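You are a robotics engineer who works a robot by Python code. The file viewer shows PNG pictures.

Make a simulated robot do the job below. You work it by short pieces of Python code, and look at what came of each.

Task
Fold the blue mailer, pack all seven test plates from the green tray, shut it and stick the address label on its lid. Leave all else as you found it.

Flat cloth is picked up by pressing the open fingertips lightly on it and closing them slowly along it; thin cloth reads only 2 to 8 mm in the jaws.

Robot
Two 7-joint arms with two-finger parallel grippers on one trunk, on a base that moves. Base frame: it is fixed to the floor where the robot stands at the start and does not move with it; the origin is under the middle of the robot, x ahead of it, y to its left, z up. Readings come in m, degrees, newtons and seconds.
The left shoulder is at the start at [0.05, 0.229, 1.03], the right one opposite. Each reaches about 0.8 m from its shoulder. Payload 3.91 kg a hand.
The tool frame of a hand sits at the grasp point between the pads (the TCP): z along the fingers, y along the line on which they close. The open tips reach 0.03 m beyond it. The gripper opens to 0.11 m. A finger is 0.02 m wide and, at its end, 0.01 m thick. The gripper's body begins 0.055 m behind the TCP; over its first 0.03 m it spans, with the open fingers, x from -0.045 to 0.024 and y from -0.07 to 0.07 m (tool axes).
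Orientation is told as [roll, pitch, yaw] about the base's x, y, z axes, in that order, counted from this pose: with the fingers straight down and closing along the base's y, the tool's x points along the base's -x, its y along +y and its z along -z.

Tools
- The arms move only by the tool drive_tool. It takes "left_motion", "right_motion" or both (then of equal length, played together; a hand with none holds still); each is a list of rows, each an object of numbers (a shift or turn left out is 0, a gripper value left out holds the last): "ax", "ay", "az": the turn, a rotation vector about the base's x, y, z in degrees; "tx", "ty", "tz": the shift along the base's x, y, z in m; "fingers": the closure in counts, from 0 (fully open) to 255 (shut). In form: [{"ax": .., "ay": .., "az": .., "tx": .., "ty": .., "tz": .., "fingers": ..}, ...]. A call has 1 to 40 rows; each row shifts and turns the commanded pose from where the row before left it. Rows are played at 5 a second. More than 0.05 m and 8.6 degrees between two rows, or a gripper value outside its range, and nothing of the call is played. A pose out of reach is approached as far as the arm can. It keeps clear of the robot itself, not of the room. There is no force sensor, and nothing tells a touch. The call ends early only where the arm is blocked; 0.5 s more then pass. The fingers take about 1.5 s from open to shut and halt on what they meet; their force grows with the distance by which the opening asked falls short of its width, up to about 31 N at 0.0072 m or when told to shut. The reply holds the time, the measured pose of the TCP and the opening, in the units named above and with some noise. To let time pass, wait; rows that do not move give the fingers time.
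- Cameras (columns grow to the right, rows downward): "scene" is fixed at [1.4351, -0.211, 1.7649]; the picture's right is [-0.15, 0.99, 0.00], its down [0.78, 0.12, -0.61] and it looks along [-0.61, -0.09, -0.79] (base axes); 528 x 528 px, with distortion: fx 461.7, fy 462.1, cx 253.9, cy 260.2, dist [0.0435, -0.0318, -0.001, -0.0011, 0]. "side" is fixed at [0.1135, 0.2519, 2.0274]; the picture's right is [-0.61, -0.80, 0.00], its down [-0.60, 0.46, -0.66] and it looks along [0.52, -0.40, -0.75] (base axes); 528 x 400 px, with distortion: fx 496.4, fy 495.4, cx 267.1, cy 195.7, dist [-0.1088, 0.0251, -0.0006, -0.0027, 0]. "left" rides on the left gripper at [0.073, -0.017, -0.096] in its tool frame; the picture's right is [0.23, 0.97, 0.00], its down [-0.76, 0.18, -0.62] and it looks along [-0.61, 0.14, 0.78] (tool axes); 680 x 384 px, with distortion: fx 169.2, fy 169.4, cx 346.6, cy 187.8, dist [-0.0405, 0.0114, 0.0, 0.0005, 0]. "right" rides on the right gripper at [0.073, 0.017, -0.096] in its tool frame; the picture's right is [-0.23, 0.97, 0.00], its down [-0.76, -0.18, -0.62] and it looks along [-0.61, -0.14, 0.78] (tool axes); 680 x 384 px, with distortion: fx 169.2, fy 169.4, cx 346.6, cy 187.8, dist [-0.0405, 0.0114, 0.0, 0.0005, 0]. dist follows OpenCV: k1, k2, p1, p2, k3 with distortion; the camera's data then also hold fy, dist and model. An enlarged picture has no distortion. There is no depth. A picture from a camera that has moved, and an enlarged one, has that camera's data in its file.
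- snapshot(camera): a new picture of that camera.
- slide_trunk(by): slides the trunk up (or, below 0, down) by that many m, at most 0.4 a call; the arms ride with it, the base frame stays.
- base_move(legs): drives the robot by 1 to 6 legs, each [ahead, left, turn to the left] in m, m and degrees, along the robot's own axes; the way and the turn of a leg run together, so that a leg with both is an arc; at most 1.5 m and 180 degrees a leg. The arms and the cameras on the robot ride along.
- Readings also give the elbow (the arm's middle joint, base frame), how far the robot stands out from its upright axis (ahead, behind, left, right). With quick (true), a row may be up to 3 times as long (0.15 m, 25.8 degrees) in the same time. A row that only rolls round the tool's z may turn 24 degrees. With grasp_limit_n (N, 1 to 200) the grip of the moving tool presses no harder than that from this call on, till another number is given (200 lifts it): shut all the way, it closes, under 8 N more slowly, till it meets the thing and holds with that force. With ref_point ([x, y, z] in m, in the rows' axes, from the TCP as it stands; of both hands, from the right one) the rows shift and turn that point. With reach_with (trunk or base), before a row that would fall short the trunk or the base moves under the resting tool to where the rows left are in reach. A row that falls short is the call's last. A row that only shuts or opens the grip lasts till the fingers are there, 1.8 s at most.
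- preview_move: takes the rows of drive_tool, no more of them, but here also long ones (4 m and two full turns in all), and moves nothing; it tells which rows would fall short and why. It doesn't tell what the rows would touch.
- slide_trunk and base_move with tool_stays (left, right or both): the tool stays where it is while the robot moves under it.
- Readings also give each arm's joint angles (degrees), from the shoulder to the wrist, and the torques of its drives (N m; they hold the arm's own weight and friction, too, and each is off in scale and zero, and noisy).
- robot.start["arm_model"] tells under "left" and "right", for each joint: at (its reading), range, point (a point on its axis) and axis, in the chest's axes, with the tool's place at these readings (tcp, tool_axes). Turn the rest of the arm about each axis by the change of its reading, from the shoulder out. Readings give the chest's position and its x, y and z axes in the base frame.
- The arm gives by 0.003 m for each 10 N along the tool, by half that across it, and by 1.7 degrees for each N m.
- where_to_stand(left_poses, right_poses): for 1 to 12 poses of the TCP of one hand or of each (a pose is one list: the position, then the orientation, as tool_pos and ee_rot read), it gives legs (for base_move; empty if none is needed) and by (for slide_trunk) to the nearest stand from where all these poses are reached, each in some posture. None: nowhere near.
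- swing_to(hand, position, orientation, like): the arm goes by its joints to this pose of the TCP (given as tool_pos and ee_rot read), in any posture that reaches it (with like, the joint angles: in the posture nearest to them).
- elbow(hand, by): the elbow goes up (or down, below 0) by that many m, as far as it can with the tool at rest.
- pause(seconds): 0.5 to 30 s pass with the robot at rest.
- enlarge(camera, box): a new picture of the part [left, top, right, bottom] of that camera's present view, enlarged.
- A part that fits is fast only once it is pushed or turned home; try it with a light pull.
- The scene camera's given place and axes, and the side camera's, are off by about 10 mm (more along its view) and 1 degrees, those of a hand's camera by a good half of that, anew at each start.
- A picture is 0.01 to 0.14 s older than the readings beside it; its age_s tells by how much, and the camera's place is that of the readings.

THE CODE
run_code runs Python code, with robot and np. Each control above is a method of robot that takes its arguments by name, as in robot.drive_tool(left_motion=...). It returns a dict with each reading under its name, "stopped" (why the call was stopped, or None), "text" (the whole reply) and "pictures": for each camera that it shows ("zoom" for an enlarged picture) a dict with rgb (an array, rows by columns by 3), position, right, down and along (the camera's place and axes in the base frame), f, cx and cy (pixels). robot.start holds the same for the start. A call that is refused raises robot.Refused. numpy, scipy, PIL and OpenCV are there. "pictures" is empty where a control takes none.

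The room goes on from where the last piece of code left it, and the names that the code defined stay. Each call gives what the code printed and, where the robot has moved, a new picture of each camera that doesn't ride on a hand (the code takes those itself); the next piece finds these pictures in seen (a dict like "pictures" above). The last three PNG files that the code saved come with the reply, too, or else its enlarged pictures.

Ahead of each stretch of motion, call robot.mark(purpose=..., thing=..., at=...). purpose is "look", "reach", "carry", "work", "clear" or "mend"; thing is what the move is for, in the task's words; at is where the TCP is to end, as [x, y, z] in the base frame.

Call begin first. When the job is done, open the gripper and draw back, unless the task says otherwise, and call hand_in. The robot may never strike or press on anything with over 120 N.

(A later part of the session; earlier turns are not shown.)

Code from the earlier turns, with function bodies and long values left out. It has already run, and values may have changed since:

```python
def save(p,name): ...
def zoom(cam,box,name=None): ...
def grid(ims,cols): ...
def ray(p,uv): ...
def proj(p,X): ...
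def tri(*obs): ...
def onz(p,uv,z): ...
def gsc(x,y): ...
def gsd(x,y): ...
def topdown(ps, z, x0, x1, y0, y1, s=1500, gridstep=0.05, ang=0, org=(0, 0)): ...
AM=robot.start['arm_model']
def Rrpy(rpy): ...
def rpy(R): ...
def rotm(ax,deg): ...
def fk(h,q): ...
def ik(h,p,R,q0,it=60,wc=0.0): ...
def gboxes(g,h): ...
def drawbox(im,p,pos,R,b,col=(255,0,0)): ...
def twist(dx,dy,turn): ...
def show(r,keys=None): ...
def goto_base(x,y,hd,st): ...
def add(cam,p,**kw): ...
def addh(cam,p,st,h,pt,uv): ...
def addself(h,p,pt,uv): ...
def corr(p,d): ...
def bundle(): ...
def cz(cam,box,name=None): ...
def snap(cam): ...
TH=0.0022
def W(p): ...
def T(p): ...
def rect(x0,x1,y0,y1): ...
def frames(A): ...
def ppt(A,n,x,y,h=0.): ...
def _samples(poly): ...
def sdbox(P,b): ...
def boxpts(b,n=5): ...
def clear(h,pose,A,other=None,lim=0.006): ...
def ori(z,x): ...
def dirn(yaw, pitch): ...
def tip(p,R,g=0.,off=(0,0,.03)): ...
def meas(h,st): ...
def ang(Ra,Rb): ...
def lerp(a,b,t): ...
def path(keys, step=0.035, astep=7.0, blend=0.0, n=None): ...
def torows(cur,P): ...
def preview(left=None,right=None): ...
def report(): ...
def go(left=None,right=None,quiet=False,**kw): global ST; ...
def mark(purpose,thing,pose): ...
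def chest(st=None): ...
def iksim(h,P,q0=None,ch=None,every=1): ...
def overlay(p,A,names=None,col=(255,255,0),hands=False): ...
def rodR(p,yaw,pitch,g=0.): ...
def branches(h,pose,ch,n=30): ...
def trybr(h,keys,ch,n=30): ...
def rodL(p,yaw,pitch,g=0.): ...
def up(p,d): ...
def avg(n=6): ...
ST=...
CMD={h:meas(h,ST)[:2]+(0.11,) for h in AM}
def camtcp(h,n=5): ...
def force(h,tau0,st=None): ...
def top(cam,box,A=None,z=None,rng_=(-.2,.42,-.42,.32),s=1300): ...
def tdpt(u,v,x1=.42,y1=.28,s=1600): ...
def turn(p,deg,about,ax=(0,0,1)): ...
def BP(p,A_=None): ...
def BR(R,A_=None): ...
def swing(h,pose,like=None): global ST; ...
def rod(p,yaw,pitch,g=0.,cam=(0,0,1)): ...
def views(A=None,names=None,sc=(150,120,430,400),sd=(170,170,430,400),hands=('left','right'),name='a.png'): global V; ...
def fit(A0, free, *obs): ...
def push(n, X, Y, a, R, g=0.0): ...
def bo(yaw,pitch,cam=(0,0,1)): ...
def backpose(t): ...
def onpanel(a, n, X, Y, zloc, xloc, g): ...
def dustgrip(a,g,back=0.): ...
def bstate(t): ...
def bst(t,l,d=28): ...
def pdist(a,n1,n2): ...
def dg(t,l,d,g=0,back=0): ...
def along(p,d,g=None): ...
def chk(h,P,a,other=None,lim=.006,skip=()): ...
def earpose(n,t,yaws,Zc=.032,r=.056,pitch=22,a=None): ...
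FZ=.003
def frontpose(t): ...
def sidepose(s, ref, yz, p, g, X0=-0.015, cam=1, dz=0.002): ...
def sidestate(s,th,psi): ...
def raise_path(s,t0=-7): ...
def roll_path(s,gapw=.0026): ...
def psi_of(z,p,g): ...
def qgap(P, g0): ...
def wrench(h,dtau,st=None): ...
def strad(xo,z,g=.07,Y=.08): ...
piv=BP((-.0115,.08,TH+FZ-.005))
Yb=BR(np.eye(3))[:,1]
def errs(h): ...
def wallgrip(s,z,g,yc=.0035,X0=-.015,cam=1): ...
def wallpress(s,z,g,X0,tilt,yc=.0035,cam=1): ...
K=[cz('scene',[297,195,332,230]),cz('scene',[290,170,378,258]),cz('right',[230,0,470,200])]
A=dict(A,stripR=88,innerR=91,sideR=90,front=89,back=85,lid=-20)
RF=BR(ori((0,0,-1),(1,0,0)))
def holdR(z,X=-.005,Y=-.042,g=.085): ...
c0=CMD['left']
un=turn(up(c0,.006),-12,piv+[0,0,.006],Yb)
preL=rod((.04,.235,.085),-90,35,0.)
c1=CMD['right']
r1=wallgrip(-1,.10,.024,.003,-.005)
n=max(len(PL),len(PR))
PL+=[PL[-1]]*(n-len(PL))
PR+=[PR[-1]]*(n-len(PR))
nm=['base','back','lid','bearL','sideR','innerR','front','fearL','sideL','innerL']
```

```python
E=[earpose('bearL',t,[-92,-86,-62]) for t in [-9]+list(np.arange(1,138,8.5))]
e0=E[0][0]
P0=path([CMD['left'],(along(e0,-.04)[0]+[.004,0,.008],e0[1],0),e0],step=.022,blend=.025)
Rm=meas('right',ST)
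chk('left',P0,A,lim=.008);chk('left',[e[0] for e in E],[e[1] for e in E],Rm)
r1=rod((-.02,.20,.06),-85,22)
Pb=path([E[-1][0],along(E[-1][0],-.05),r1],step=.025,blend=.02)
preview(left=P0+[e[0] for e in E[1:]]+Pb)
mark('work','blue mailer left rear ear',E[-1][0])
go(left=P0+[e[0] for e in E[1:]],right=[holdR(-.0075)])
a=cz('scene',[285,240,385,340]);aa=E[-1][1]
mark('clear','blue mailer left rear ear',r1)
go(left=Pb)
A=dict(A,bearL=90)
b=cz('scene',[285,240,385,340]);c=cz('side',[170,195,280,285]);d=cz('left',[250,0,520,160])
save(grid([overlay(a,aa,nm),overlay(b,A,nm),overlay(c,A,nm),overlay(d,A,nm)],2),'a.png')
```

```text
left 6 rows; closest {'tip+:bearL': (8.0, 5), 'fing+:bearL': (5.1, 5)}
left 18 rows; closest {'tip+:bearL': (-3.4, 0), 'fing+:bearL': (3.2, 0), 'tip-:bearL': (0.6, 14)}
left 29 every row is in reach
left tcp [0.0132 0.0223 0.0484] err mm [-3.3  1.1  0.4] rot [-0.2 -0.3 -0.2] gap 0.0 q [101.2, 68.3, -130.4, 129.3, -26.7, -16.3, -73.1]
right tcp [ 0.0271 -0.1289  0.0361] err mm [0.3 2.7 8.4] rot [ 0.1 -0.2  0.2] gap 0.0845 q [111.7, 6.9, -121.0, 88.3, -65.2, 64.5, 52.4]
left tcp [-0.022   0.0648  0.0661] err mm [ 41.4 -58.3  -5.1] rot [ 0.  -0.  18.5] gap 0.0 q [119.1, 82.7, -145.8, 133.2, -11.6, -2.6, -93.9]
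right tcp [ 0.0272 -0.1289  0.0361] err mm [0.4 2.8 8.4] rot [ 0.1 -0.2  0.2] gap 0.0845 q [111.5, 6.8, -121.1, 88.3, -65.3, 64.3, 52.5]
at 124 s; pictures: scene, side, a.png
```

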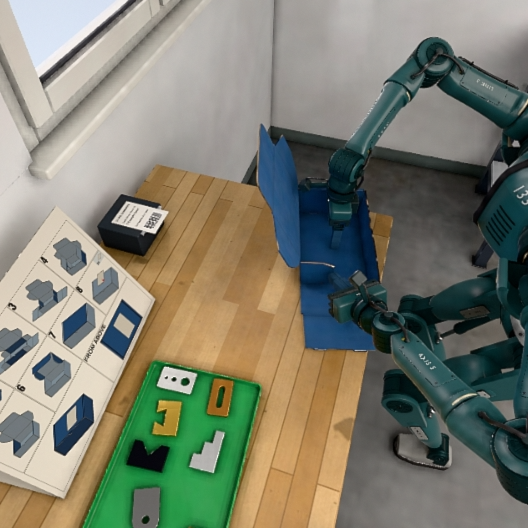

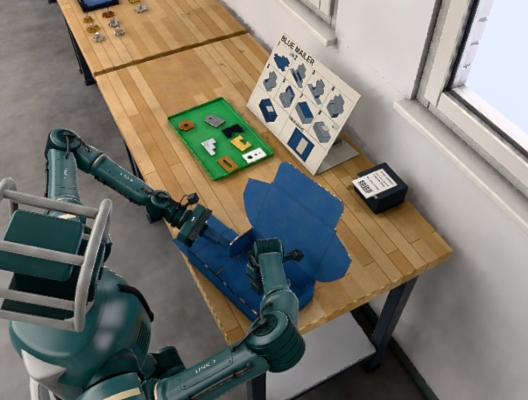

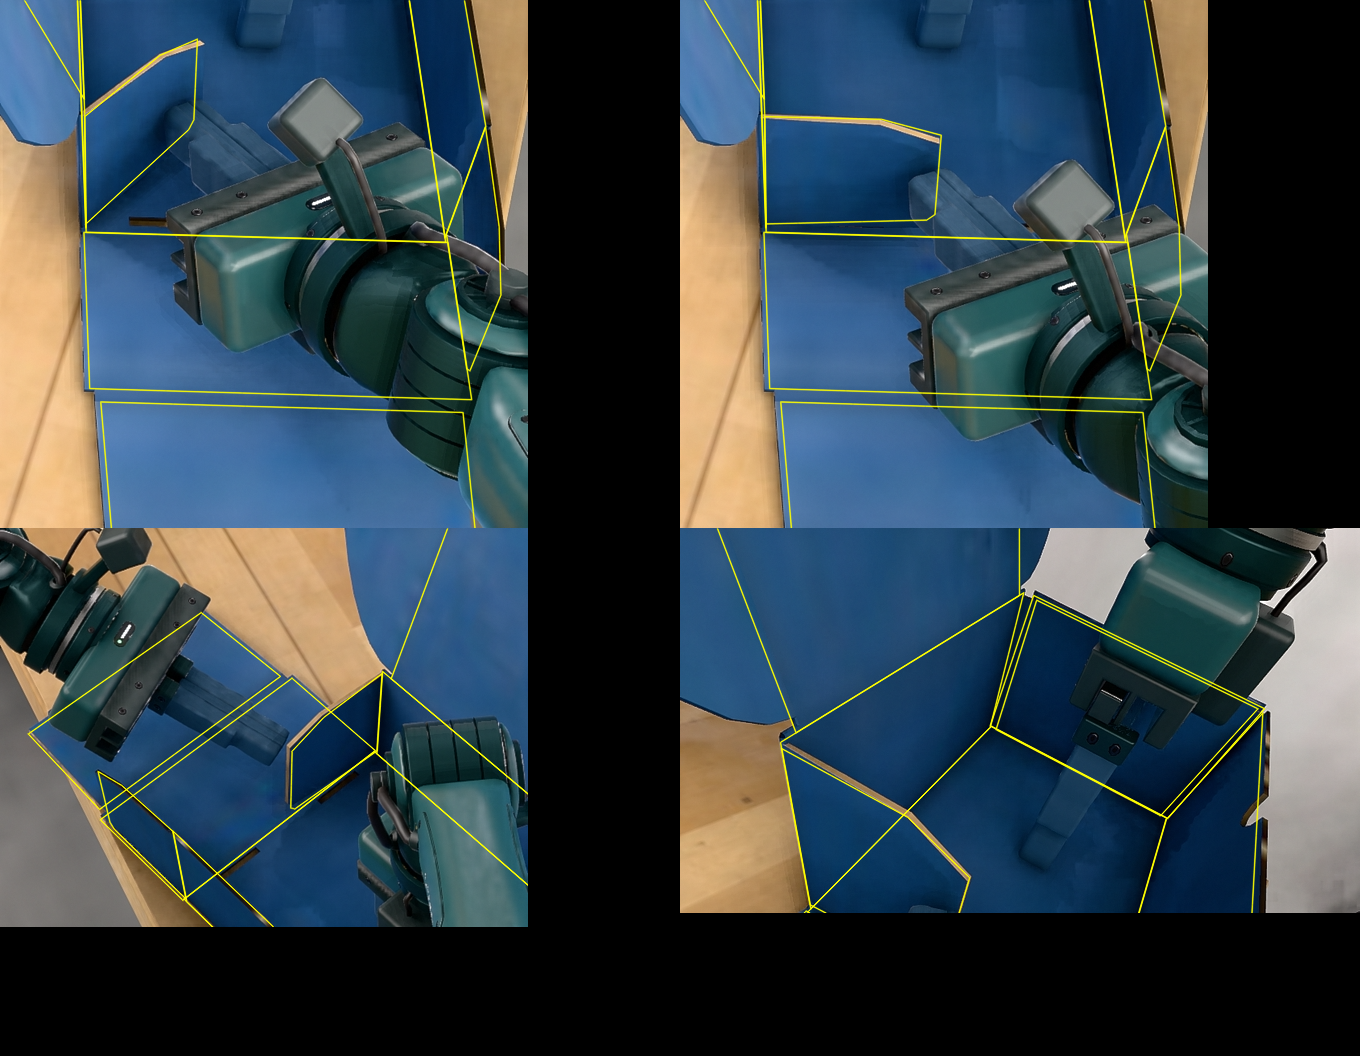

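```python
print(ST['text']);print({k:v for k,v in ST.items() if k not in ('text','pictures') and not k.startswith(('left_','right_'))})
CMD['left']=meas('left',ST)[:2]+(0.,)
E=[earpose('fearL',t,[-80,-90,-112]) for t in [-12]+list(np.arange(1,138,8.5))]
e0=E[0][0]
w1=rod((-.01,.20,.06),-82,22);w2=rod((-.085,.225,.05),-82,22);w3=rod((-.108,.21,.04),-80,22)
P0=path([CMD['left'],w1,w2,w3,e0],step=.022,blend=.02)
chk('left',P0,A,lim=.008);preview(left=P0+[e[0] for e in E[1:]]);iksim('left',P0+[e[0] for e in E[1:]],every=3);print(T(ST['left_elbow']))
```

```text
time_s: 124.0
left_tool_pos: [0.8174, -0.1255, 0.9433]
left_ee_rot: [-0.1, 68.0, 30.0]
left_finger_gap: 0.0
left_joint angles: [119.1, 82.7, -145.8, 133.2, -11.6, -2.6, -93.9]
left_joint torques: [6.72, -4.23, 6.19, 0.79, -0.13, 0.23, 0.13]
left_elbow: [1.2058, 0.1048, 1.1317]
left hand out of reach, approached as far as the arm can: row 3 (row 3: joint 3 at its end (1 is at the shoulder); short by 0.007 m and 1.0 degrees)
right_tool_pos: [0.6183, -0.143, 0.9133]
right_ee_rot: [0.0, 0.2, 96.8]
right_finger_gap: 0.0845
right_joint angles: [111.5, 6.8, -121.1, 88.3, -65.3, 64.3, 52.5]
right_joint torques: [7.14, -1.6, 2.34, -1.02, -0.34, -1.34, 0.06]
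right_elbow: [0.3924, 0.0128, 1.2244]
left joints allow a turn about the tool's z of: [90.0, -350.0]
trunk travel left (down, up): [-0.338, 0.165]
robot x, y, heading: [0.6985, 0.3036, -100.6]
stands out: [0.553, 0.295, 0.601, 0.314]
chest position: [0.6997, 0.3049, 1.1199]
chest axes: [[-0.1843, -0.9829, 0.0015], [0.9829, -0.1843, 0.0005], [-0.0002, 0.0015, 1.0]]
{'stopped': None, 'time_s': 124.0, 'left hand out of reach, approached as far as the arm can': 'row 3 (row 3: joint 3 at its end (1 is at the shoulder); short by 0.007 m and 1.0 degrees)', "left joints allow a turn about the tool's z of": [90.0, -350.0], 'trunk travel left (down, up)': [-0.338, 0.165], 'robot x, y, heading': [0.6985, 0.3036, -100.6], 'stands out': [0.553, 0.295, 0.601, 0.314], 'chest position': [0.6997, 0.3049, 1.1199], 'chest axes': [[-0.1843, -0.9829, 0.0015], [0.9829, -0.1843, 0.0005], [-0.0002, 0.0015, 1.0]]}
left 10 rows; closest {}
left 27 every row is in reach
0 [ 105   90 -129  131  -42   10  -67] err 0.0000 margin 13 elbow [-0.35  0.42  0.24]
3 [  80   99 -103  127  -24   33  -92] err 0.0000 margin 17 elbow [-0.39  0.42  0.24]
6 [  69  109 -101  136  -18   31 -105] err 0.0000 margin 8 elbow [-0.44  0.41  0.27]
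9 [  63  101 -102  142  -14   15 -111] err 0.0000 margin 2 elbow [-0.4   0.42  0.26]
12 [  57   98  -91  135  -16   21 -106] err 0.0000 margin 9 elbow [-0.38  0.42  0.26]
15 [ 52  92 -81 129 -21  26 -99] err 0.0000 margin 15 elbow [-0.36  0.42  0.24]
18 [ 50  85 -75 124 -29  30 -90] err 0.0000 margin 20 elbow [-0.33  0.41  0.22]
21 [ 50  77 -71 117 -36  39 -84] err 0.0000 margin 27 elbow [-0.29  0.4   0.19]
24 [ 51  69 -68 112 -40  47 -81] err 0.0000 margin 32 elbow [-0.26  0.39  0.17]
26 [ 51  65 -67 110 -42  52 -81] err 0.0000 margin 34 elbow [-0.25  0.38  0.16]
[-0.3116  0.4113  0.2545]
at 124 s; pictures: scene, side
```

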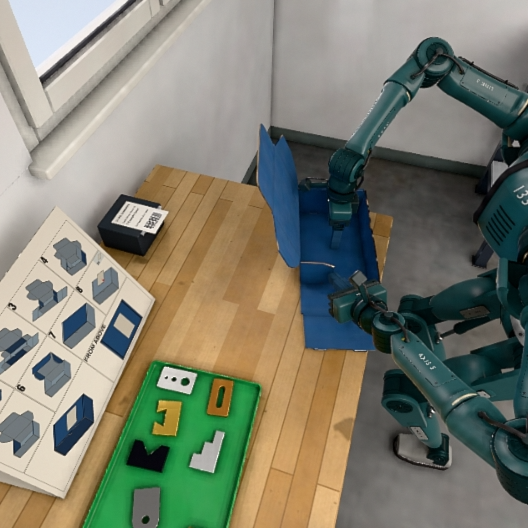

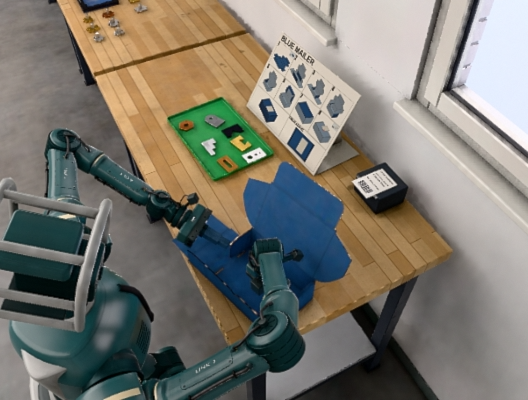

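```python
def fell(st): return [k+': '+str(v) for k,v in st.items() if 'reach' in k or 'short' in k or 'blocked' in k]
def go(left=None,right=None,quiet=False,**kw):
    global ST
    Ps={h:list(P) for h,P in (('left',left),('right',right)) if P};n=max(len(P) for P in Ps.values())
    for P in Ps.values(): P+=[P[-1]]*(n-len(P))
    for i in range(0,n,40):
        ST=robot.drive_tool(**{h+'_motion':torows(CMD[h],P[i:i+40]) for h,P in Ps.items()},**kw)
        for h,P in Ps.items(): CMD[h]=P[i:i+40][-1]
        if ST['stopped'] or fell(ST):
            print('ENDED EARLY',ST['stopped'],fell(ST));report()
            for h in Ps: CMD[h]=meas(h,ST)[:2]+(CMD[h][2],)
            raise RuntimeError('ended early')
    if not quiet: report()
mark('reach','blue mailer left front ear',e0)
ST=robot.base_move(legs=[twist(-.04,0,13)],tool_stays='both');print(ST['stopped'],fell(ST));report();print(chest(),ST['right_joint torques'])
b=cz('scene',[285,170,400,360]);c=cz('side',[170,195,330,335])
save(grid([overlay(b,A,nm),overlay(c,A,nm)],2),'a.png')
```

```text
None []
left tcp [-0.0206  0.0625  0.0663] err mm [ 1.4 -2.3  0.2] rot [-0.2 -0.1  0. ] gap 0.0 q [94.8, 56.4, -116.9, 115.5, -12.9, 2.0, -85.6]
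right tcp [ 0.0271 -0.1289  0.0361] err mm [0.3 2.7 8.4] rot [ 0.1 -0.4  0. ] gap 0.0845 q [113.8, 22.1, -126.4, 93.3, -67.4, 63.6, 54.3]
(array([-0.4684, -0.1208,  0.2434]), array([[ 0.98  , -0.1989, -0.0014],
       [ 0.1989,  0.98  , -0.    ],
       [ 0.0014, -0.0003,  1.    ]])) [7.17, -0.89, 1.41, -0.68, -0.23, -0.36, 0.14]
at 126 s; pictures: scene, side, a.png
```

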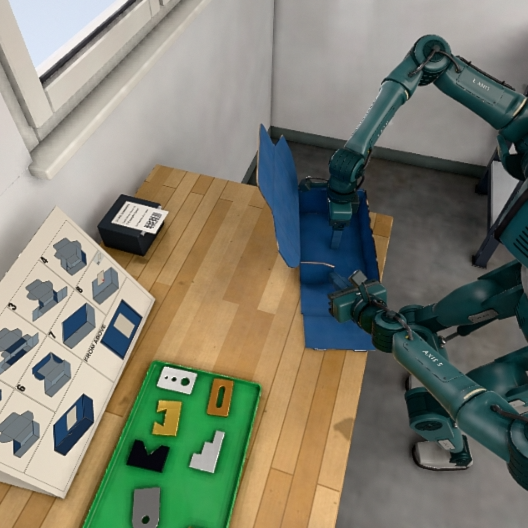

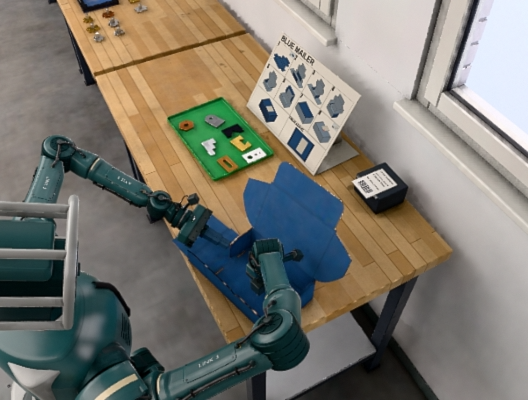

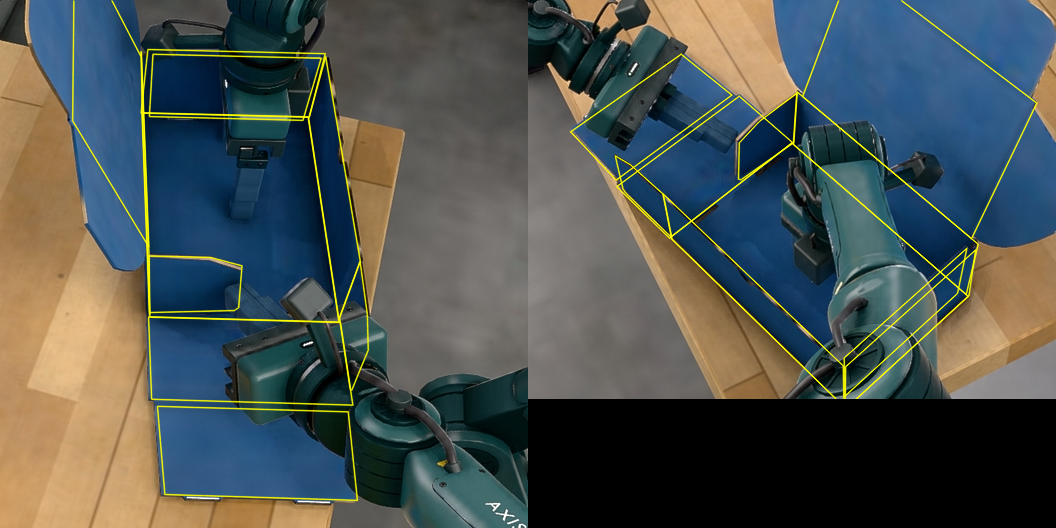

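```python
E=[earpose('fearL',t,[-80,-90,-112],Zc=.027) for t in [-12]+list(np.linspace(1,136,17))]
e0=E[0][0]
P0=path([CMD['left'],w1,w2,w3,e0],step=.022,blend=.02)
chk('left',P0,A,lim=.008);chk('left',[e[0] for e in E],[e[1] for e in E],meas('right',ST))
r1=rod((-.03,.21,.06),-92,20)
Pb=path([E[-1][0],along(E[-1][0],-.045),r1],step=.025,blend=.02)
preview(left=P0+[e[0] for e in E[1:]]+Pb)
mark('work','blue mailer left front ear',E[-1][0])
go(left=P0+[e[0] for e in E[1:]])
a=cz('scene',[300,240,400,340]);aa=E[-1][1]
mark('clear','blue mailer left front ear',r1)
go(left=Pb)
A=dict(A,fearL=90)
b=cz('scene',[295,170,400,330]);c=cz('side',[170,195,280,285]);d=cz('left',[250,0,520,160])
nm=['base','back','bearL','sideR','innerR','front','fearL','sideL']
save(grid([overlay(a,aa,nm),overlay(b,A,nm),overlay(c,A,nm),overlay(d,A,nm)],2),'a.png')
```

```text
left 10 rows; closest {}
left 18 rows; closest {'tip-:fearL': (-0.9, 0), 'fing-:fearL': (4.2, 0), 'tip+:fearL': (0.6, 13)}
left 33 every row is in reach
left tcp [-0.0312  0.008   0.0392] err mm [ 3.4 -1.7 -0.9] rot [-0.2  0.1 -0.1] gap 0.0 q [85.4, 38.2, -108.3, 86.1, -14.3, 53.2, -100.9]
right tcp [ 0.0261 -0.1296  0.0355] err mm [-0.7  2.1  7.8] rot [ 0.1 -0.4  0. ] gap 0.085 q [113.5, 22.0, -126.6, 93.2, -67.6, 63.2, 54.4]
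left tcp [-0.0707  0.1293  0.0689] err mm [ 1.9 -2.1 -1.4] rot [-0.2  0.1 -0.3] gap 0.0 q [89.5, 65.3, -109.7, 102.4, -14.0, 46.7, -98.5]
right tcp [ 0.0257 -0.1297  0.0355] err mm [-1.1  2.   7.8] rot [-0.  -0.3  0.1] gap 0.085 q [113.8, 22.1, -126.4, 93.3, -67.3, 63.6, 54.3]
at 135 s; pictures: scene, side, a.png
```

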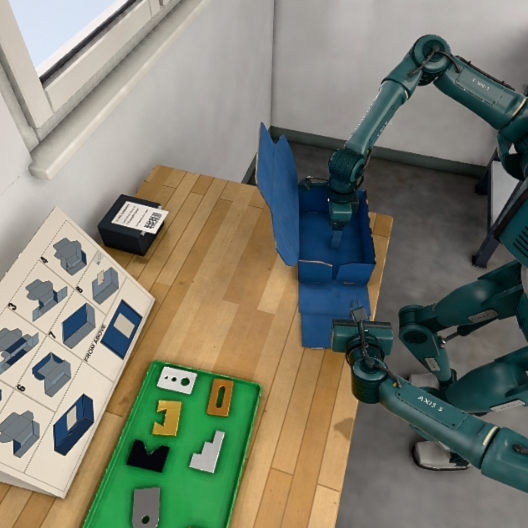

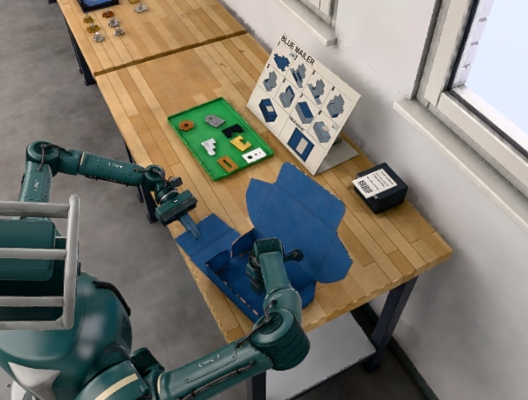

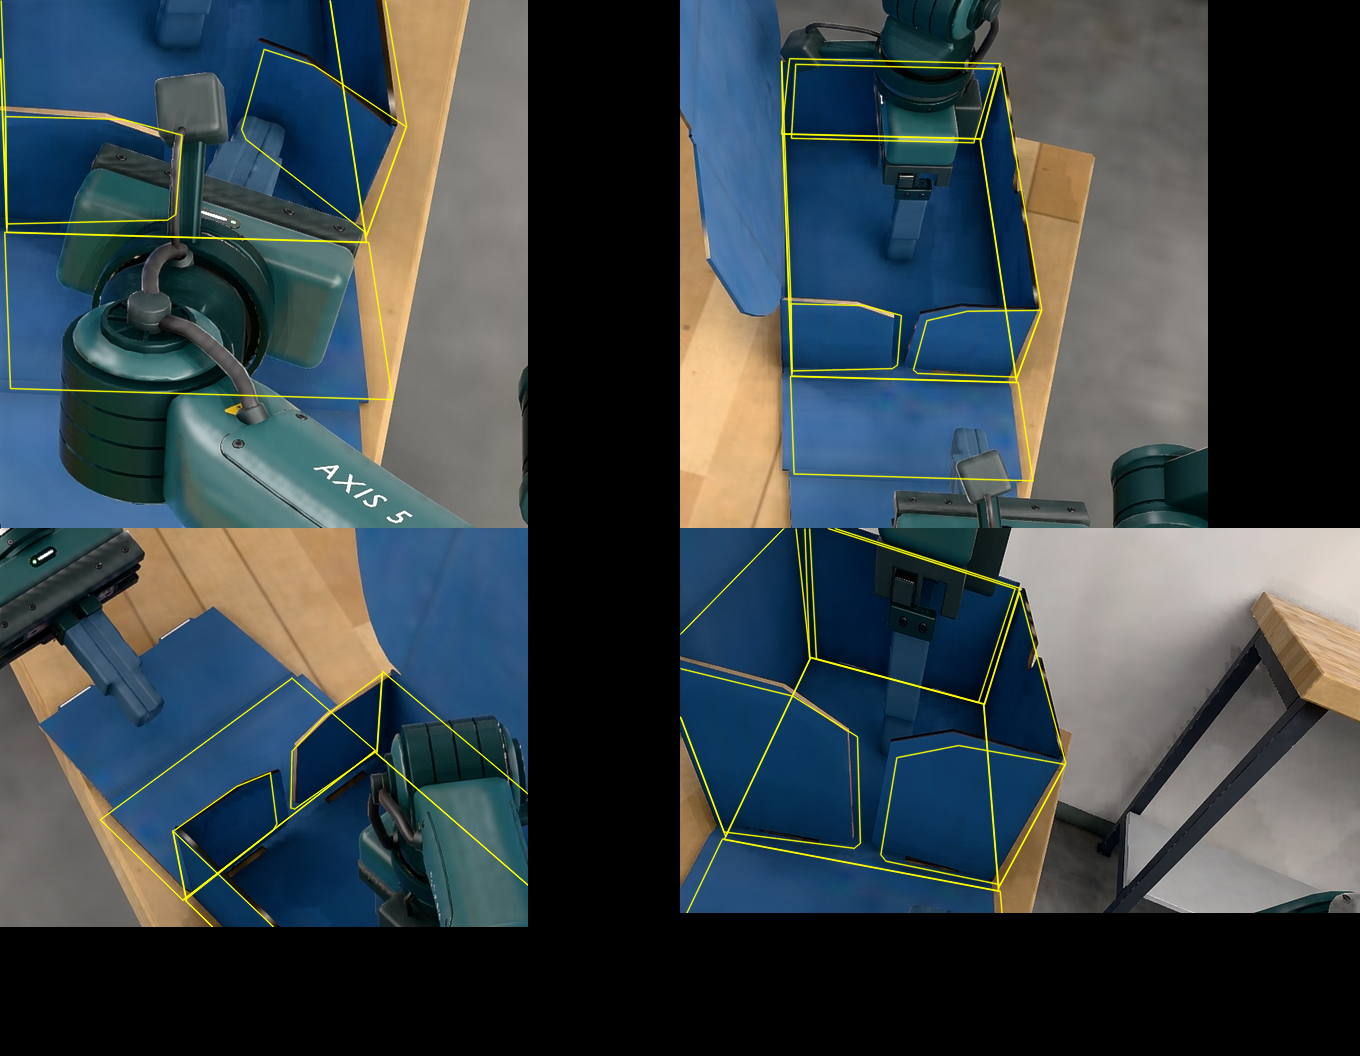

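```python
c0=up(CMD['right'],.002);tgt=up(c0,[-.043,0,0])
mark('carry','blue mailer',tgt)
go(right=[c0]+path([c0,tgt],step=.008)+[up(tgt,[.002,0,-.001])])
a=cz('scene',[290,180,410,360]);c=cz('side',[160,205,280,300]);d=cz('left',[230,0,530,180]);e=cz('scene',[300,180,380,260])
save(grid([z['rgb'] for z in (a,c,d,e)],2),'a.png')
```

```text
left tcp [-0.0706  0.1295  0.0689] err mm [ 2.  -1.9 -1.4] rot [-0.2  0.1 -0.3] gap 0.0 q [89.5, 65.3, -109.7, 102.4, -14.0, 46.7, -98.5]
right tcp [-0.0135 -0.1296  0.0371] err mm [0.7 2.  8.4] rot [-0.  -0.3  0.1] gap 0.085 q [116.5, 23.2, -126.8, 102.8, -69.6, 61.3, 62.0]
at 137 s; pictures: scene, side, a.png
```

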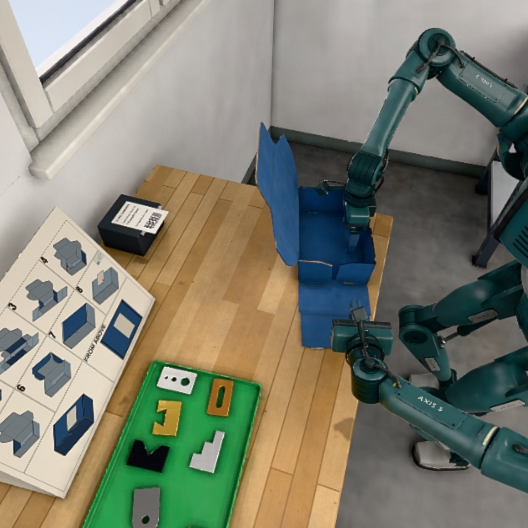

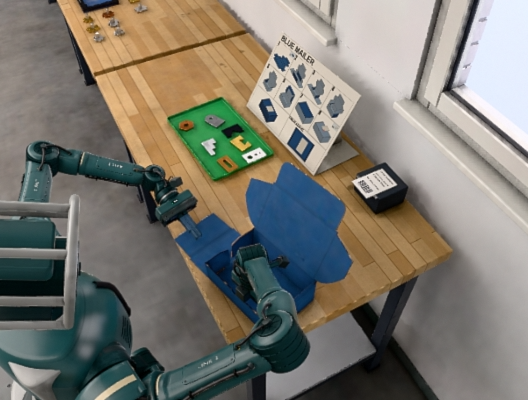

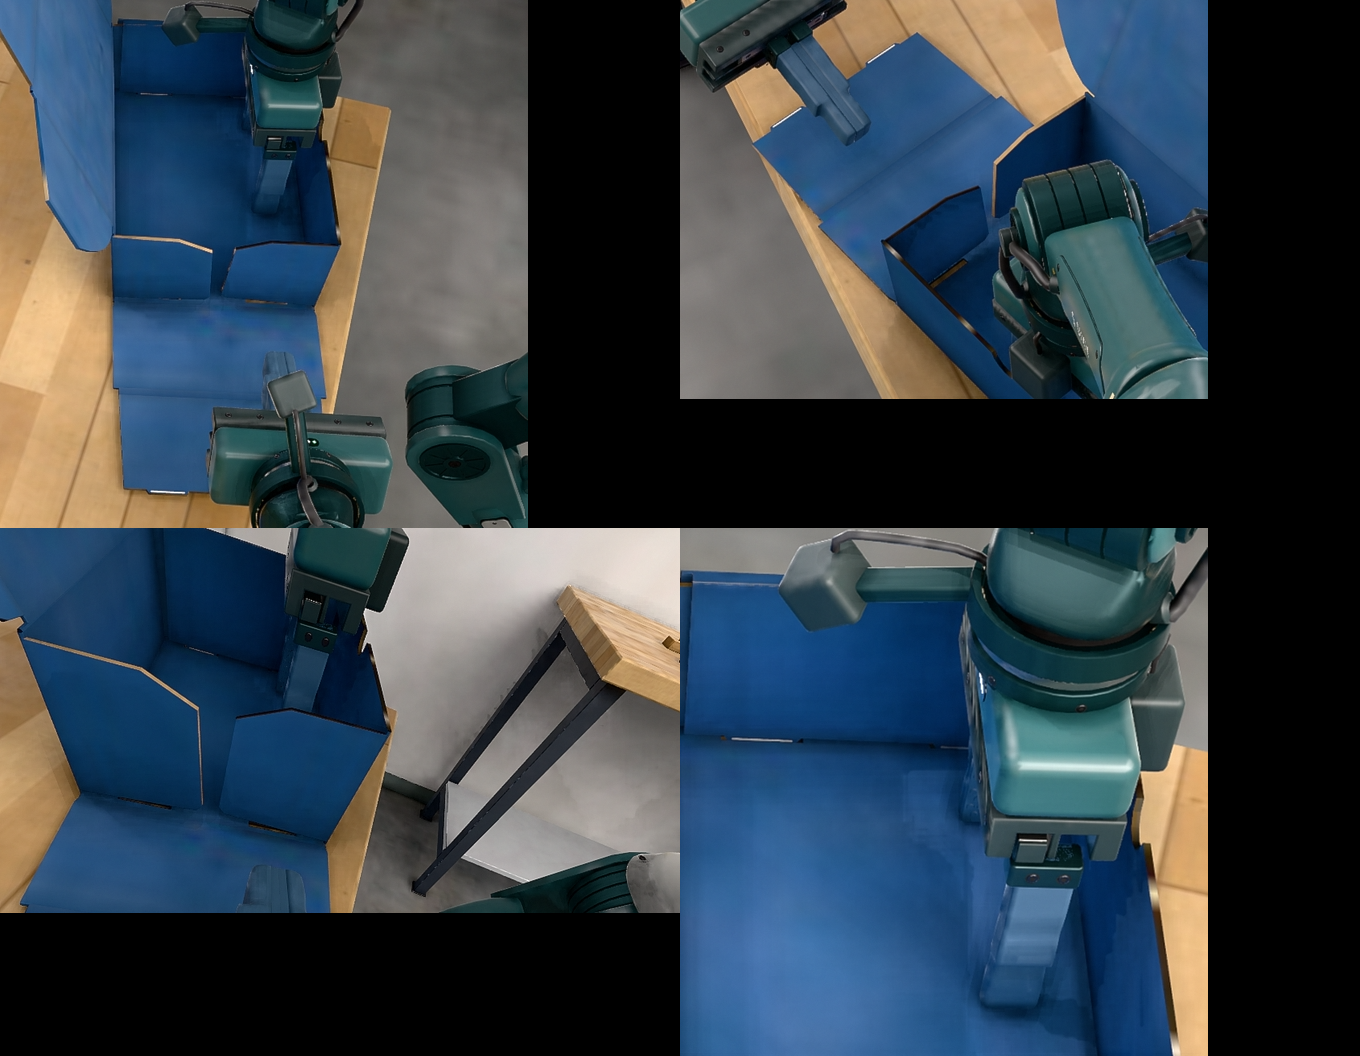

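```python
A=fit(A,['x','y','yaw','front','back','fearL','bearL'],(a,dict(inLB=(123,489),swLB=(113,388),swLF=(326,398),bwL=(113,236),fwL=(340,244),beL=(212,251),feL=(235,250),sRB=(153,94))),
 (c,dict(inLB=(237,33),inLF=(74,145),fwL=(203,240),feL=(300,186),beL=(314,161),bwL=(411,93),swLF=(139,225))),(d,dict(beL=(199,180),feL=(237,188),fwL=(388,203),beL0=(202,274),cLB=(80,268),cLF=(325,314))))
Rm=meas('right',ST);print(BR(np.eye(3)).T@(Rm[0]-BP((0,0,0))),ppt(A,'innerL',-.0735,.289))
c0=CMD['right'];h0=(np.r_[c0[0][:2],holdR(.003)[0][2]],c0[1],c0[2]);xr=(BR(np.eye(3)).T@(c0[0]-BP((0,0,0))))[0]
dist=(xr-.01+.079)+.036;h1=up(h0,-dist*np.array([np.cos(np.radians(15.8)),np.sin(np.radians(15.8)),0])+[0,.006,0]);print(dist)
mark('carry','blue mailer',h1)
go(right=[up(h0,-.003)]+path([h0,h1],step=.009))
a=cz('scene',[290,180,410,360]);c=cz('side',[160,205,280,300]);d=cz('left',[230,0,530,180]);e=cz('scene',[310,180,390,260])
save(grid([z['rgb'] for z in (a,c,d,e)],2),'a.png')
```

```text
{'x': 0.0237, 'y': -0.0911, 'yaw': 14.6, 'front': 87.2, 'back': 84.7, 'fearL': 92.0, 'bearL': 88.3} rms 1.6 {'beL0': [-3.1, 4.3], 'cLF': [0.3, 4.4]}
[-0.0458 -0.0279  0.0371] [-0.1204  0.17    0.0011]
0.05801361814027306
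left tcp [-0.0705  0.1294  0.0689] err mm [ 2.1 -2.  -1.4] rot [-0.2  0.1 -0.3] gap 0.0 q [91.1, 65.6, -110.0, 103.0, -14.2, 46.9, -97.2]
right tcp [-0.0706 -0.14    0.0463] err mm [-0.5  1.4  8.1] rot [ 0.  -0.4  0.1] gap 0.085 q [122.2, 26.1, -126.0, 116.1, -70.8, 60.7, 71.4]
at 139 s; pictures: scene, side, a.png
```

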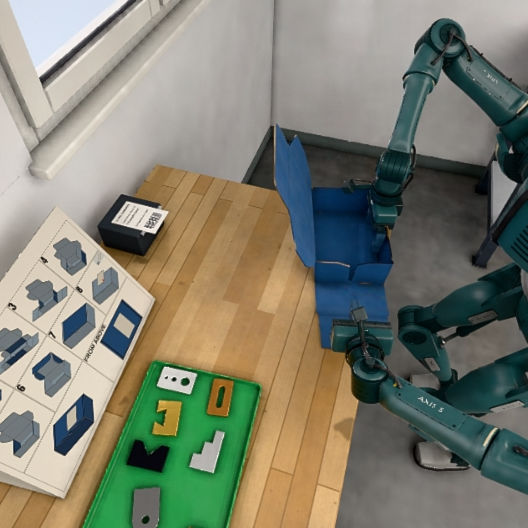

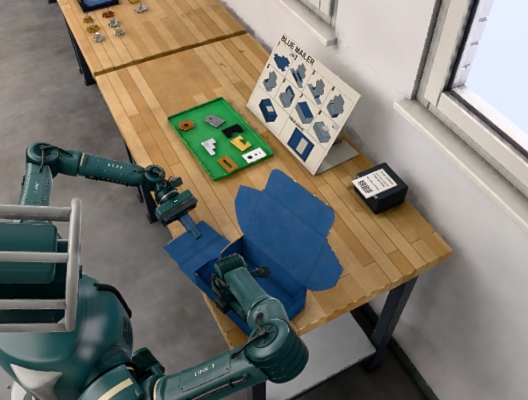

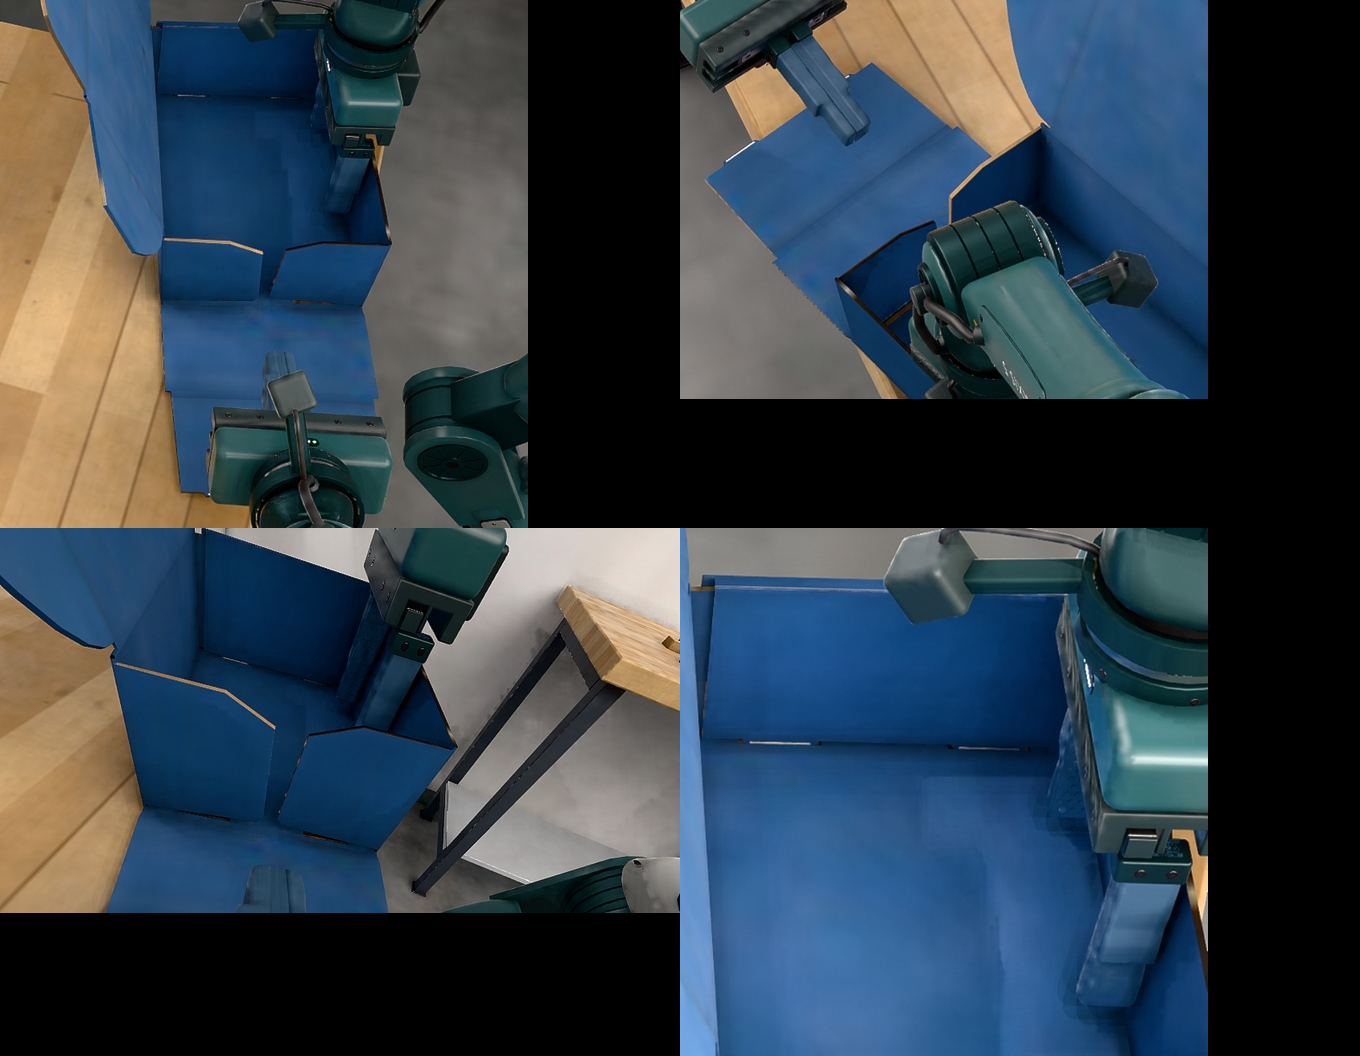

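```python
for h in AM: CMD[h]=meas(h,ST)[:2]+(CMD[h][2],)
A=fit(dict(A,x=-.012),['x','y','yaw','front','back','fearL','bearL'],(a,dict(inLB=(181,491),swLB=(164,391),swLF=(377,398),bwL=(162,239),fwL=(390,244),beL=(262,253),feL=(286,251),sRB=(191,96),sRF=(283,98))),
 (c,dict(inLB=(191,63),inLF=(25,181),fwL=(156,280),feL=(254,222),beL=(270,194),bwL=(366,124),swLF=(93,263))),(d,dict(beL=(275,200),feL=(308,208),fwL=(454,220),bwL=(114,131))))
print(ppt(A,'innerL',-.0735,.289),ppt(A,'sideL',-.081,.2035),ppt(A,'base',-.081,.1215))
RF=BR(ori((0,0,-1),(1,0,0)))
# left side wall: start as a shut tip under the overhanging corner, end as the open rolling hand
def mix(t):
    s=np.interp(t,[12,85],[0,1]);pit=np.interp(t,[0,101],[2,22]);yaw=np.interp(t,[0,60],[-80,-90]);g=np.interp(t,[45,95],[0,.07])
    z=dirn(yaw,pit);R_=BR(rotm(z,-90*s)@ori(z,(0,0,1)))
    yz=np.array([-.125*np.cos(np.radians(t)),.125*np.sin(np.radians(t))-np.interp(t,[0,60,101],[.012,.007,0])+.002])
    c=BP((np.interp(t,[8,70],[-.064,-.015]),.1215-yz[0],yz[1]+TH/2));n_=R_[:,1]*np.sign(R_[2,1]+1e-9)
    return tip(c-n_*g/2,R_,g)
print(mix(101),sidepose(1,'out',(-.0026,.06),22,.07))
ts=np.linspace(-6,101,18);RP=[mix(t) for t in ts]
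s0=RP[0];s1=up(along(s0,-.055),[-.005,0,0])
P0=path([CMD['left'],(s1[0]+[0,0,.06],s1[1],0),s1,s0],step=.028,astep=7,blend=.03)
chk('left',P0,A,lim=.015)
for t,p in zip(ts,RP): print(round(t),clear('left',p,sidestate(1,max(0,t*.88),max(0,t*.3)),holdR(0),lim=.006))
preview(left=P0+RP+roll_path(1));iksim('left',P0+RP+roll_path(1),every=4);
```

```text
{'x': -0.0108, 'y': -0.1007, 'yaw': 15.7, 'front': 87.1, 'back': 84.8, 'fearL': 92.0, 'bearL': 87.1} rms 1.0 {}
[-0.1599  0.1575  0.0011] [-0.144   0.0732  0.0011] [-0.1217 -0.0057  0.0011]
(array([-0.0628,  0.0286,  0.1046]), array([[ 0.9626,  0.1015,  0.2513],
       [ 0.2711, -0.3606, -0.8925],
       [ 0.    ,  0.9272, -0.3746]]), np.float64(0.07)) (array([-0.0629,  0.0288,  0.1068]), array([[ 0.9626,  0.1015,  0.2513],
       [ 0.2711, -0.3606, -0.8925],
       [ 0.    ,  0.9272, -0.3746]]), 0.07)
left 9 rows; closest {'tip+:innerL': (5.7, 6), 'tip-:innerL': (5.4, 6), 'fing+:innerL': (10.4, 8), 'fing-:innerL': (10.4, 8), 'body:table': (12.2, 8)}
-6 {}
0 {'tip+:innerL': -1.9, 'fing+:innerL': -2.5, 'tip-:innerL': -2.0, 'fing-:innerL': -2.4}
7 {'tip+:innerL': -1.8, 'fing+:innerL': 0.2, 'tip-:innerL': -1.7, 'fing-:innerL': 0.5}
13 {'tip+:innerL': -2.4, 'fing+:innerL': 1.9, 'tip-:innerL': -2.1, 'fing-:innerL': 2.7, 'body:table': 5.7}
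19 {'tip+:innerL': -3.8, 'fing+:innerL': 2.4, 'tip-:innerL': -2.2, 'fing-:innerL': 4.9}
25 {'tip+:innerL': -3.9, 'fing+:innerL': 3.4, 'tip-:innerL': -2.4}
32 {'tip+:innerL': -4.9, 'fing+:innerL': 4.3, 'tip-:innerL': -1.7}
38 {'tip+:innerL': -5.5, 'tip-:innerL': -1.3}
44 {'tip+:innerL': -5.7, 'tip-:innerL': -1.7}
51 {'tip+:innerL': -5.7, 'tip-:innerL': 0.4}
57 {'tip+:innerL': -5.7, 'tip-:innerL': 3.6}
63 {'tip+:innerL': -5.2}
70 {'tip+:innerL': -5.4}
76 {'tip+:innerL': -5.5}
82 {'tip+:innerL': -6.0}
88 {'tip+:innerL': -5.4}
95 {'tip+:innerL': -4.2}
101 {'tip-:sideL': 0.1, 'tip+:innerL': -3.3}
left 40 every row is in reach
0 [  81   72 -102  106  -14   47 -100] err 0.0000 margin 38 elbow [-0.41  0.42  0.21]
4 [  49   87  -86  111    7   53 -130] err 0.0000 margin 33 elbow [-0.5   0.42  0.21]
8 [  32   75  -72  107    5   46 -134] err 0.0000 margin 37 elbow [-0.47  0.41  0.15]
12 [  27   78  -59  112   -5   44 -118] err 0.0000 margin 32 elbow [-0.48  0.42  0.16]
16 [ 43  76 -62 114 -19  44 -64] err 0.0000 margin 30 elbow [-0.45  0.42  0.17]
20 [ 59  67 -69 111 -32  45 -15] err 0.0000 margin 33 elbow [-0.4   0.41  0.17]
24 [ 69  61 -76 113 -42  39  25] err 0.0000 margin 31 elbow [-0.36  0.4   0.18]
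28 [ 77  55 -81 114 -59  40  45] err 0.0000 margin 30 elbow [-0.33  0.39  0.19]
32 [ 92  41 -87 110 -77  62  72] err 0.0000 margin 34 elbow [-0.26  0.35  0.24]
36 [ 99  27 -93 103 -80  77  79] err 0.0000 margin 38 elbow [-0.21  0.29  0.28]
40 [101  21 -99  99 -80  81  81] err 0.0000 margin 34 elbow [-0.2   0.26  0.29]
44 [ 101   22 -101  100  -81   81   81] err 0.0000 margin 34 elbow [-0.2   0.27  0.29]
45 [ 101   22 -101  101  -81   81   81] err 0.0000 margin 34 elbow [-0.2   0.27  0.29]
at 139 s; pictures: scene, side
```

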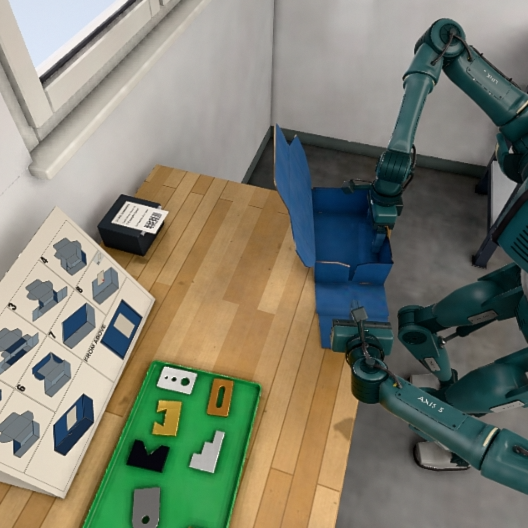

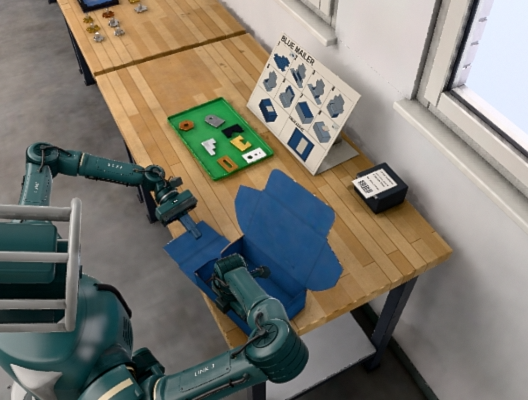

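```python
def mix(t):
    s=np.interp(t,[25,95],[0,1]);pit=np.interp(t,[0,101],[2,22]);yaw=np.interp(t,[0,60],[-80,-90]);g=np.interp(t,[50,97],[0,.07])
    z=dirn(yaw,pit);R_=BR(rotm(z,90*s)@ori(z,(0,0,1)))
    yz=np.array([-.125*np.cos(np.radians(t)),.125*np.sin(np.radians(t))-np.interp(t,[0,60,101],[.012,.007,0])+.003])
    c=BP((np.interp(t,[8,80],[-.063,-.05]),.1215-yz[0],yz[1]+TH/2));n_=R_[:,1]*np.sign(R_[2,1]+1e-9)
    return tip(c-n_*g/2,R_,g)
def rollL(z,p,g,y=-.0026):
    tilt=np.interp(p,[30,85],[0,18]);q=sidepose(1,'out',(y,z),p,g,X0=-.05,cam=-1)
    return turn(q,tilt,BP((-.05,.1215-y,z+TH/2+.002)),BR(np.eye(3))[:,1])
RP=qgap(path([mix(t) for t in np.linspace(-6,101,30)],step=.018,astep=8),0);RP=[mix(-6)]+RP
print(ang(RP[-1][1],rollL(.06,22,.07)[1]),RP[-1][0]-rollL(.06,22,.07)[0])
s0=RP[0];s1=up(along(s0,-.058),[-.005,0,-.003])
P0=path([CMD['left'],(s1[0]+[0,0,.06],s1[1],0),s1,s0],step=.028,astep=7,blend=.025)
chk('left',P0,A,lim=.015);chk('left',RP,A,holdR(0),skip=('innerL',),lim=.008)
ROLL2=[(.060,29,.070),(.060,36,.070),(.060,43,.070),(.060,50,.070),(.060,57,.070),(.059,63,.066),(.057,69,.066),(.055,74,.066),(.051,78,.062),(.046,82,.062),(.041,85,.057),(.036,87,.052),(.031,88,.046),(.026,89,.039),(.021,90,.031),(.016,90,.024)]
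RO=[rollL(*r_) for r_ in ROLL2];print(max(ang(a[1],b[1]) for a,b in zip(RO,RO[1:])))
chk('left',RO,[sidestate(1,90,psi_of(*r_)[0]) for r_ in ROLL2],holdR(0),lim=.006);chk('right',[holdR(0)]*len(RO),[sidestate(1,90,psi_of(*r_)[0]) for r_ in ROLL2],skip=('base','table'),lim=.02)
PR=path([CMD['right'],holdR(.006,X=-.02),holdR(.001)],step=.014)+[holdR(-.004),holdR(-.0075)]
preview(left=P0+RP+RO,right=PR);iksim('left',P0+RP+RO,every=5);
```

```text
7.200358774476396e-15 [ 0.0001 -0.0002 -0.0012]
left 9 rows; closest {'tip+:innerL': (9.9, 6), 'tip-:innerL': (9.8, 6), 'fing+:innerL': (9.4, 8), 'fing-:innerL': (9.4, 8), 'tip-:table': (15.0, 8), 'body:table': (11.3, 8)}
left 18 rows; closest {'tip+:fearL': (4.7, 17)}
7.36489881717537
left 16 rows; closest {'tip+:fearL': (4.9, 0), 'tip+:sideL': (1.5, 5), 'tip-:innerL': (0.5, 6), 'fing+:sideL': (1.5, 14), 'fing+:stripL': (1.5, 14), 'fing+:fearL': (5.2, 14), 'motor:stripL': (1.4, 15), 'motor:innerL': (1.5, 15), 'blk+:sideL': (3.4, 15), 'motor:sideL': (1.8, 15), 'blk+:stripL': (3.4, 15)}
right 16 rows; closest {'cam:lid': (12.0, 0), 'tip+:fearR': (18.7, 0), 'fing+:fearR': (14.7, 0), 'blk+:fearR': (16.1, 0), 'fing+:bearR': (18.8, 0), 'blk+:bearR': (19.9, 0), 'fing+:stripR': (15.7, 0), 'blk+:stripR': (14.4, 0), 'body:stripR': (18.2, 0), 'tip+:innerR': (18.0, 0), 'fing+:innerR': (14.6, 0), 'blk+:innerR': (14.4, 0), 'body:innerR': (18.2, 0)}
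left 40 every row is in reach
right 7 every row is in reach
0 [  81   72 -102  106  -14   47 -100] err 0.0000 margin 38 elbow [-0.41  0.42  0.21]
5 [  43   85  -85  108    9   56 -136] err 0.0000 margin 36 elbow [-0.49  0.42  0.2 ]
10 [  27   76  -64  109    1   45 -129] err 0.0000 margin 35 elbow [-0.47  0.41  0.16]
15 [  33   78  -53  118  -19   43 -112] err 0.0000 margin 26 elbow [-0.47  0.42  0.17]
20 [  36   68  -43  121  -44   45 -118] err 0.0000 margin 23 elbow [-0.44  0.41  0.14]
25 [  37   53  -38  122  -70   52 -131] err 0.0000 margin 22 elbow [-0.38  0.37  0.09]
30 [  67   41  -59  115  -83   74 -105] err 0.0000 margin 29 elbow [-0.28  0.34  0.15]
35 [  91   26  -86   97  -70   87 -102] err 0.0000 margin 28 elbow [-0.21  0.29  0.24]
40 [  97   20  -98   92  -66   88 -106] err 0.0000 margin 27 elbow [-0.19  0.26  0.27]
42 [  97   20 -100   92  -67   87 -106] err 0.0000 margin 28 elbow [-0.19  0.26  0.27]
at 139 s; pictures: scene, side
```

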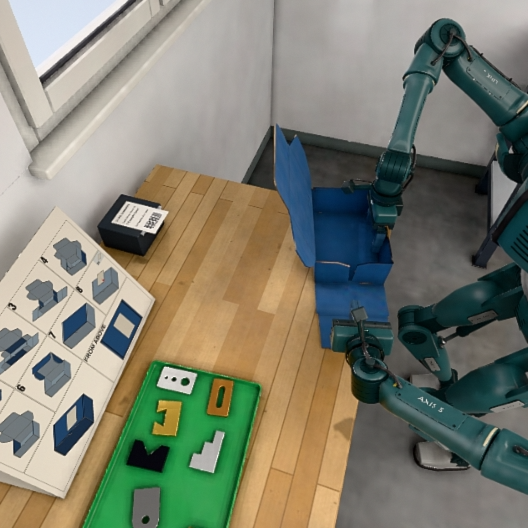

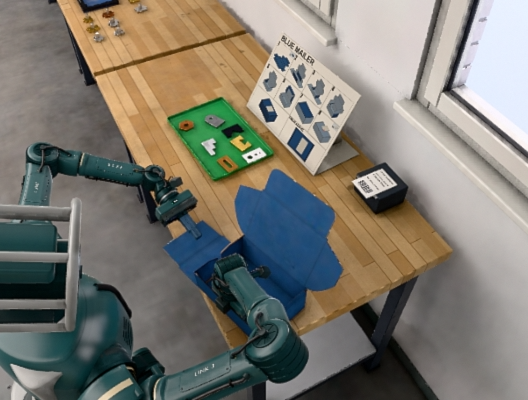

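```python
mark('reach','blue mailer left side wall',RP[0])
go(left=P0,right=PR);print(ST['right_joint torques'])
mark('work','blue mailer left side wall',RP[-1])
go(left=RP[1:])
nm=['base','back','bearL','sideL','innerL','front','fearL']
views(sidestate(1,90,33),nm,sc=(290,170,430,350),sd=(160,195,320,335))
```

```text
left tcp [-0.1529  0.1472 -0.0186] err mm [-1.7  1.4  1.3] rot [ 0.  -0.1  0.4] gap 0.0 q [68.8, 75.7, -113.9, 108.8, 19.6, 47.5, -145.6]
right tcp [-0.0036 -0.1409  0.0357] err mm [0.7 1.6 8. ] rot [0.  0.  0.1] gap 0.085 q [117.2, 25.9, -125.1, 101.6, -68.4, 64.9, 58.7]
[6.61, -2.29, 2.16, -1.05, -0.38, -1.14, 0.02]
left tcp [-0.0983  0.0211  0.1063] err mm [-1.8  2.   0.7] rot [-0.3 -0.3  0.1] gap 0.0694 q [89.8, 61.3, -99.8, 122.2, -37.6, 26.7, -154.3]
right tcp [-0.0036 -0.1408  0.0357] err mm [0.7 1.7 8. ] rot [0.  0.  0.1] gap 0.085 q [117.7, 25.6, -125.8, 101.6, -67.8, 64.5, 58.5]
at 145 s; pictures: scene, side, a.png
```

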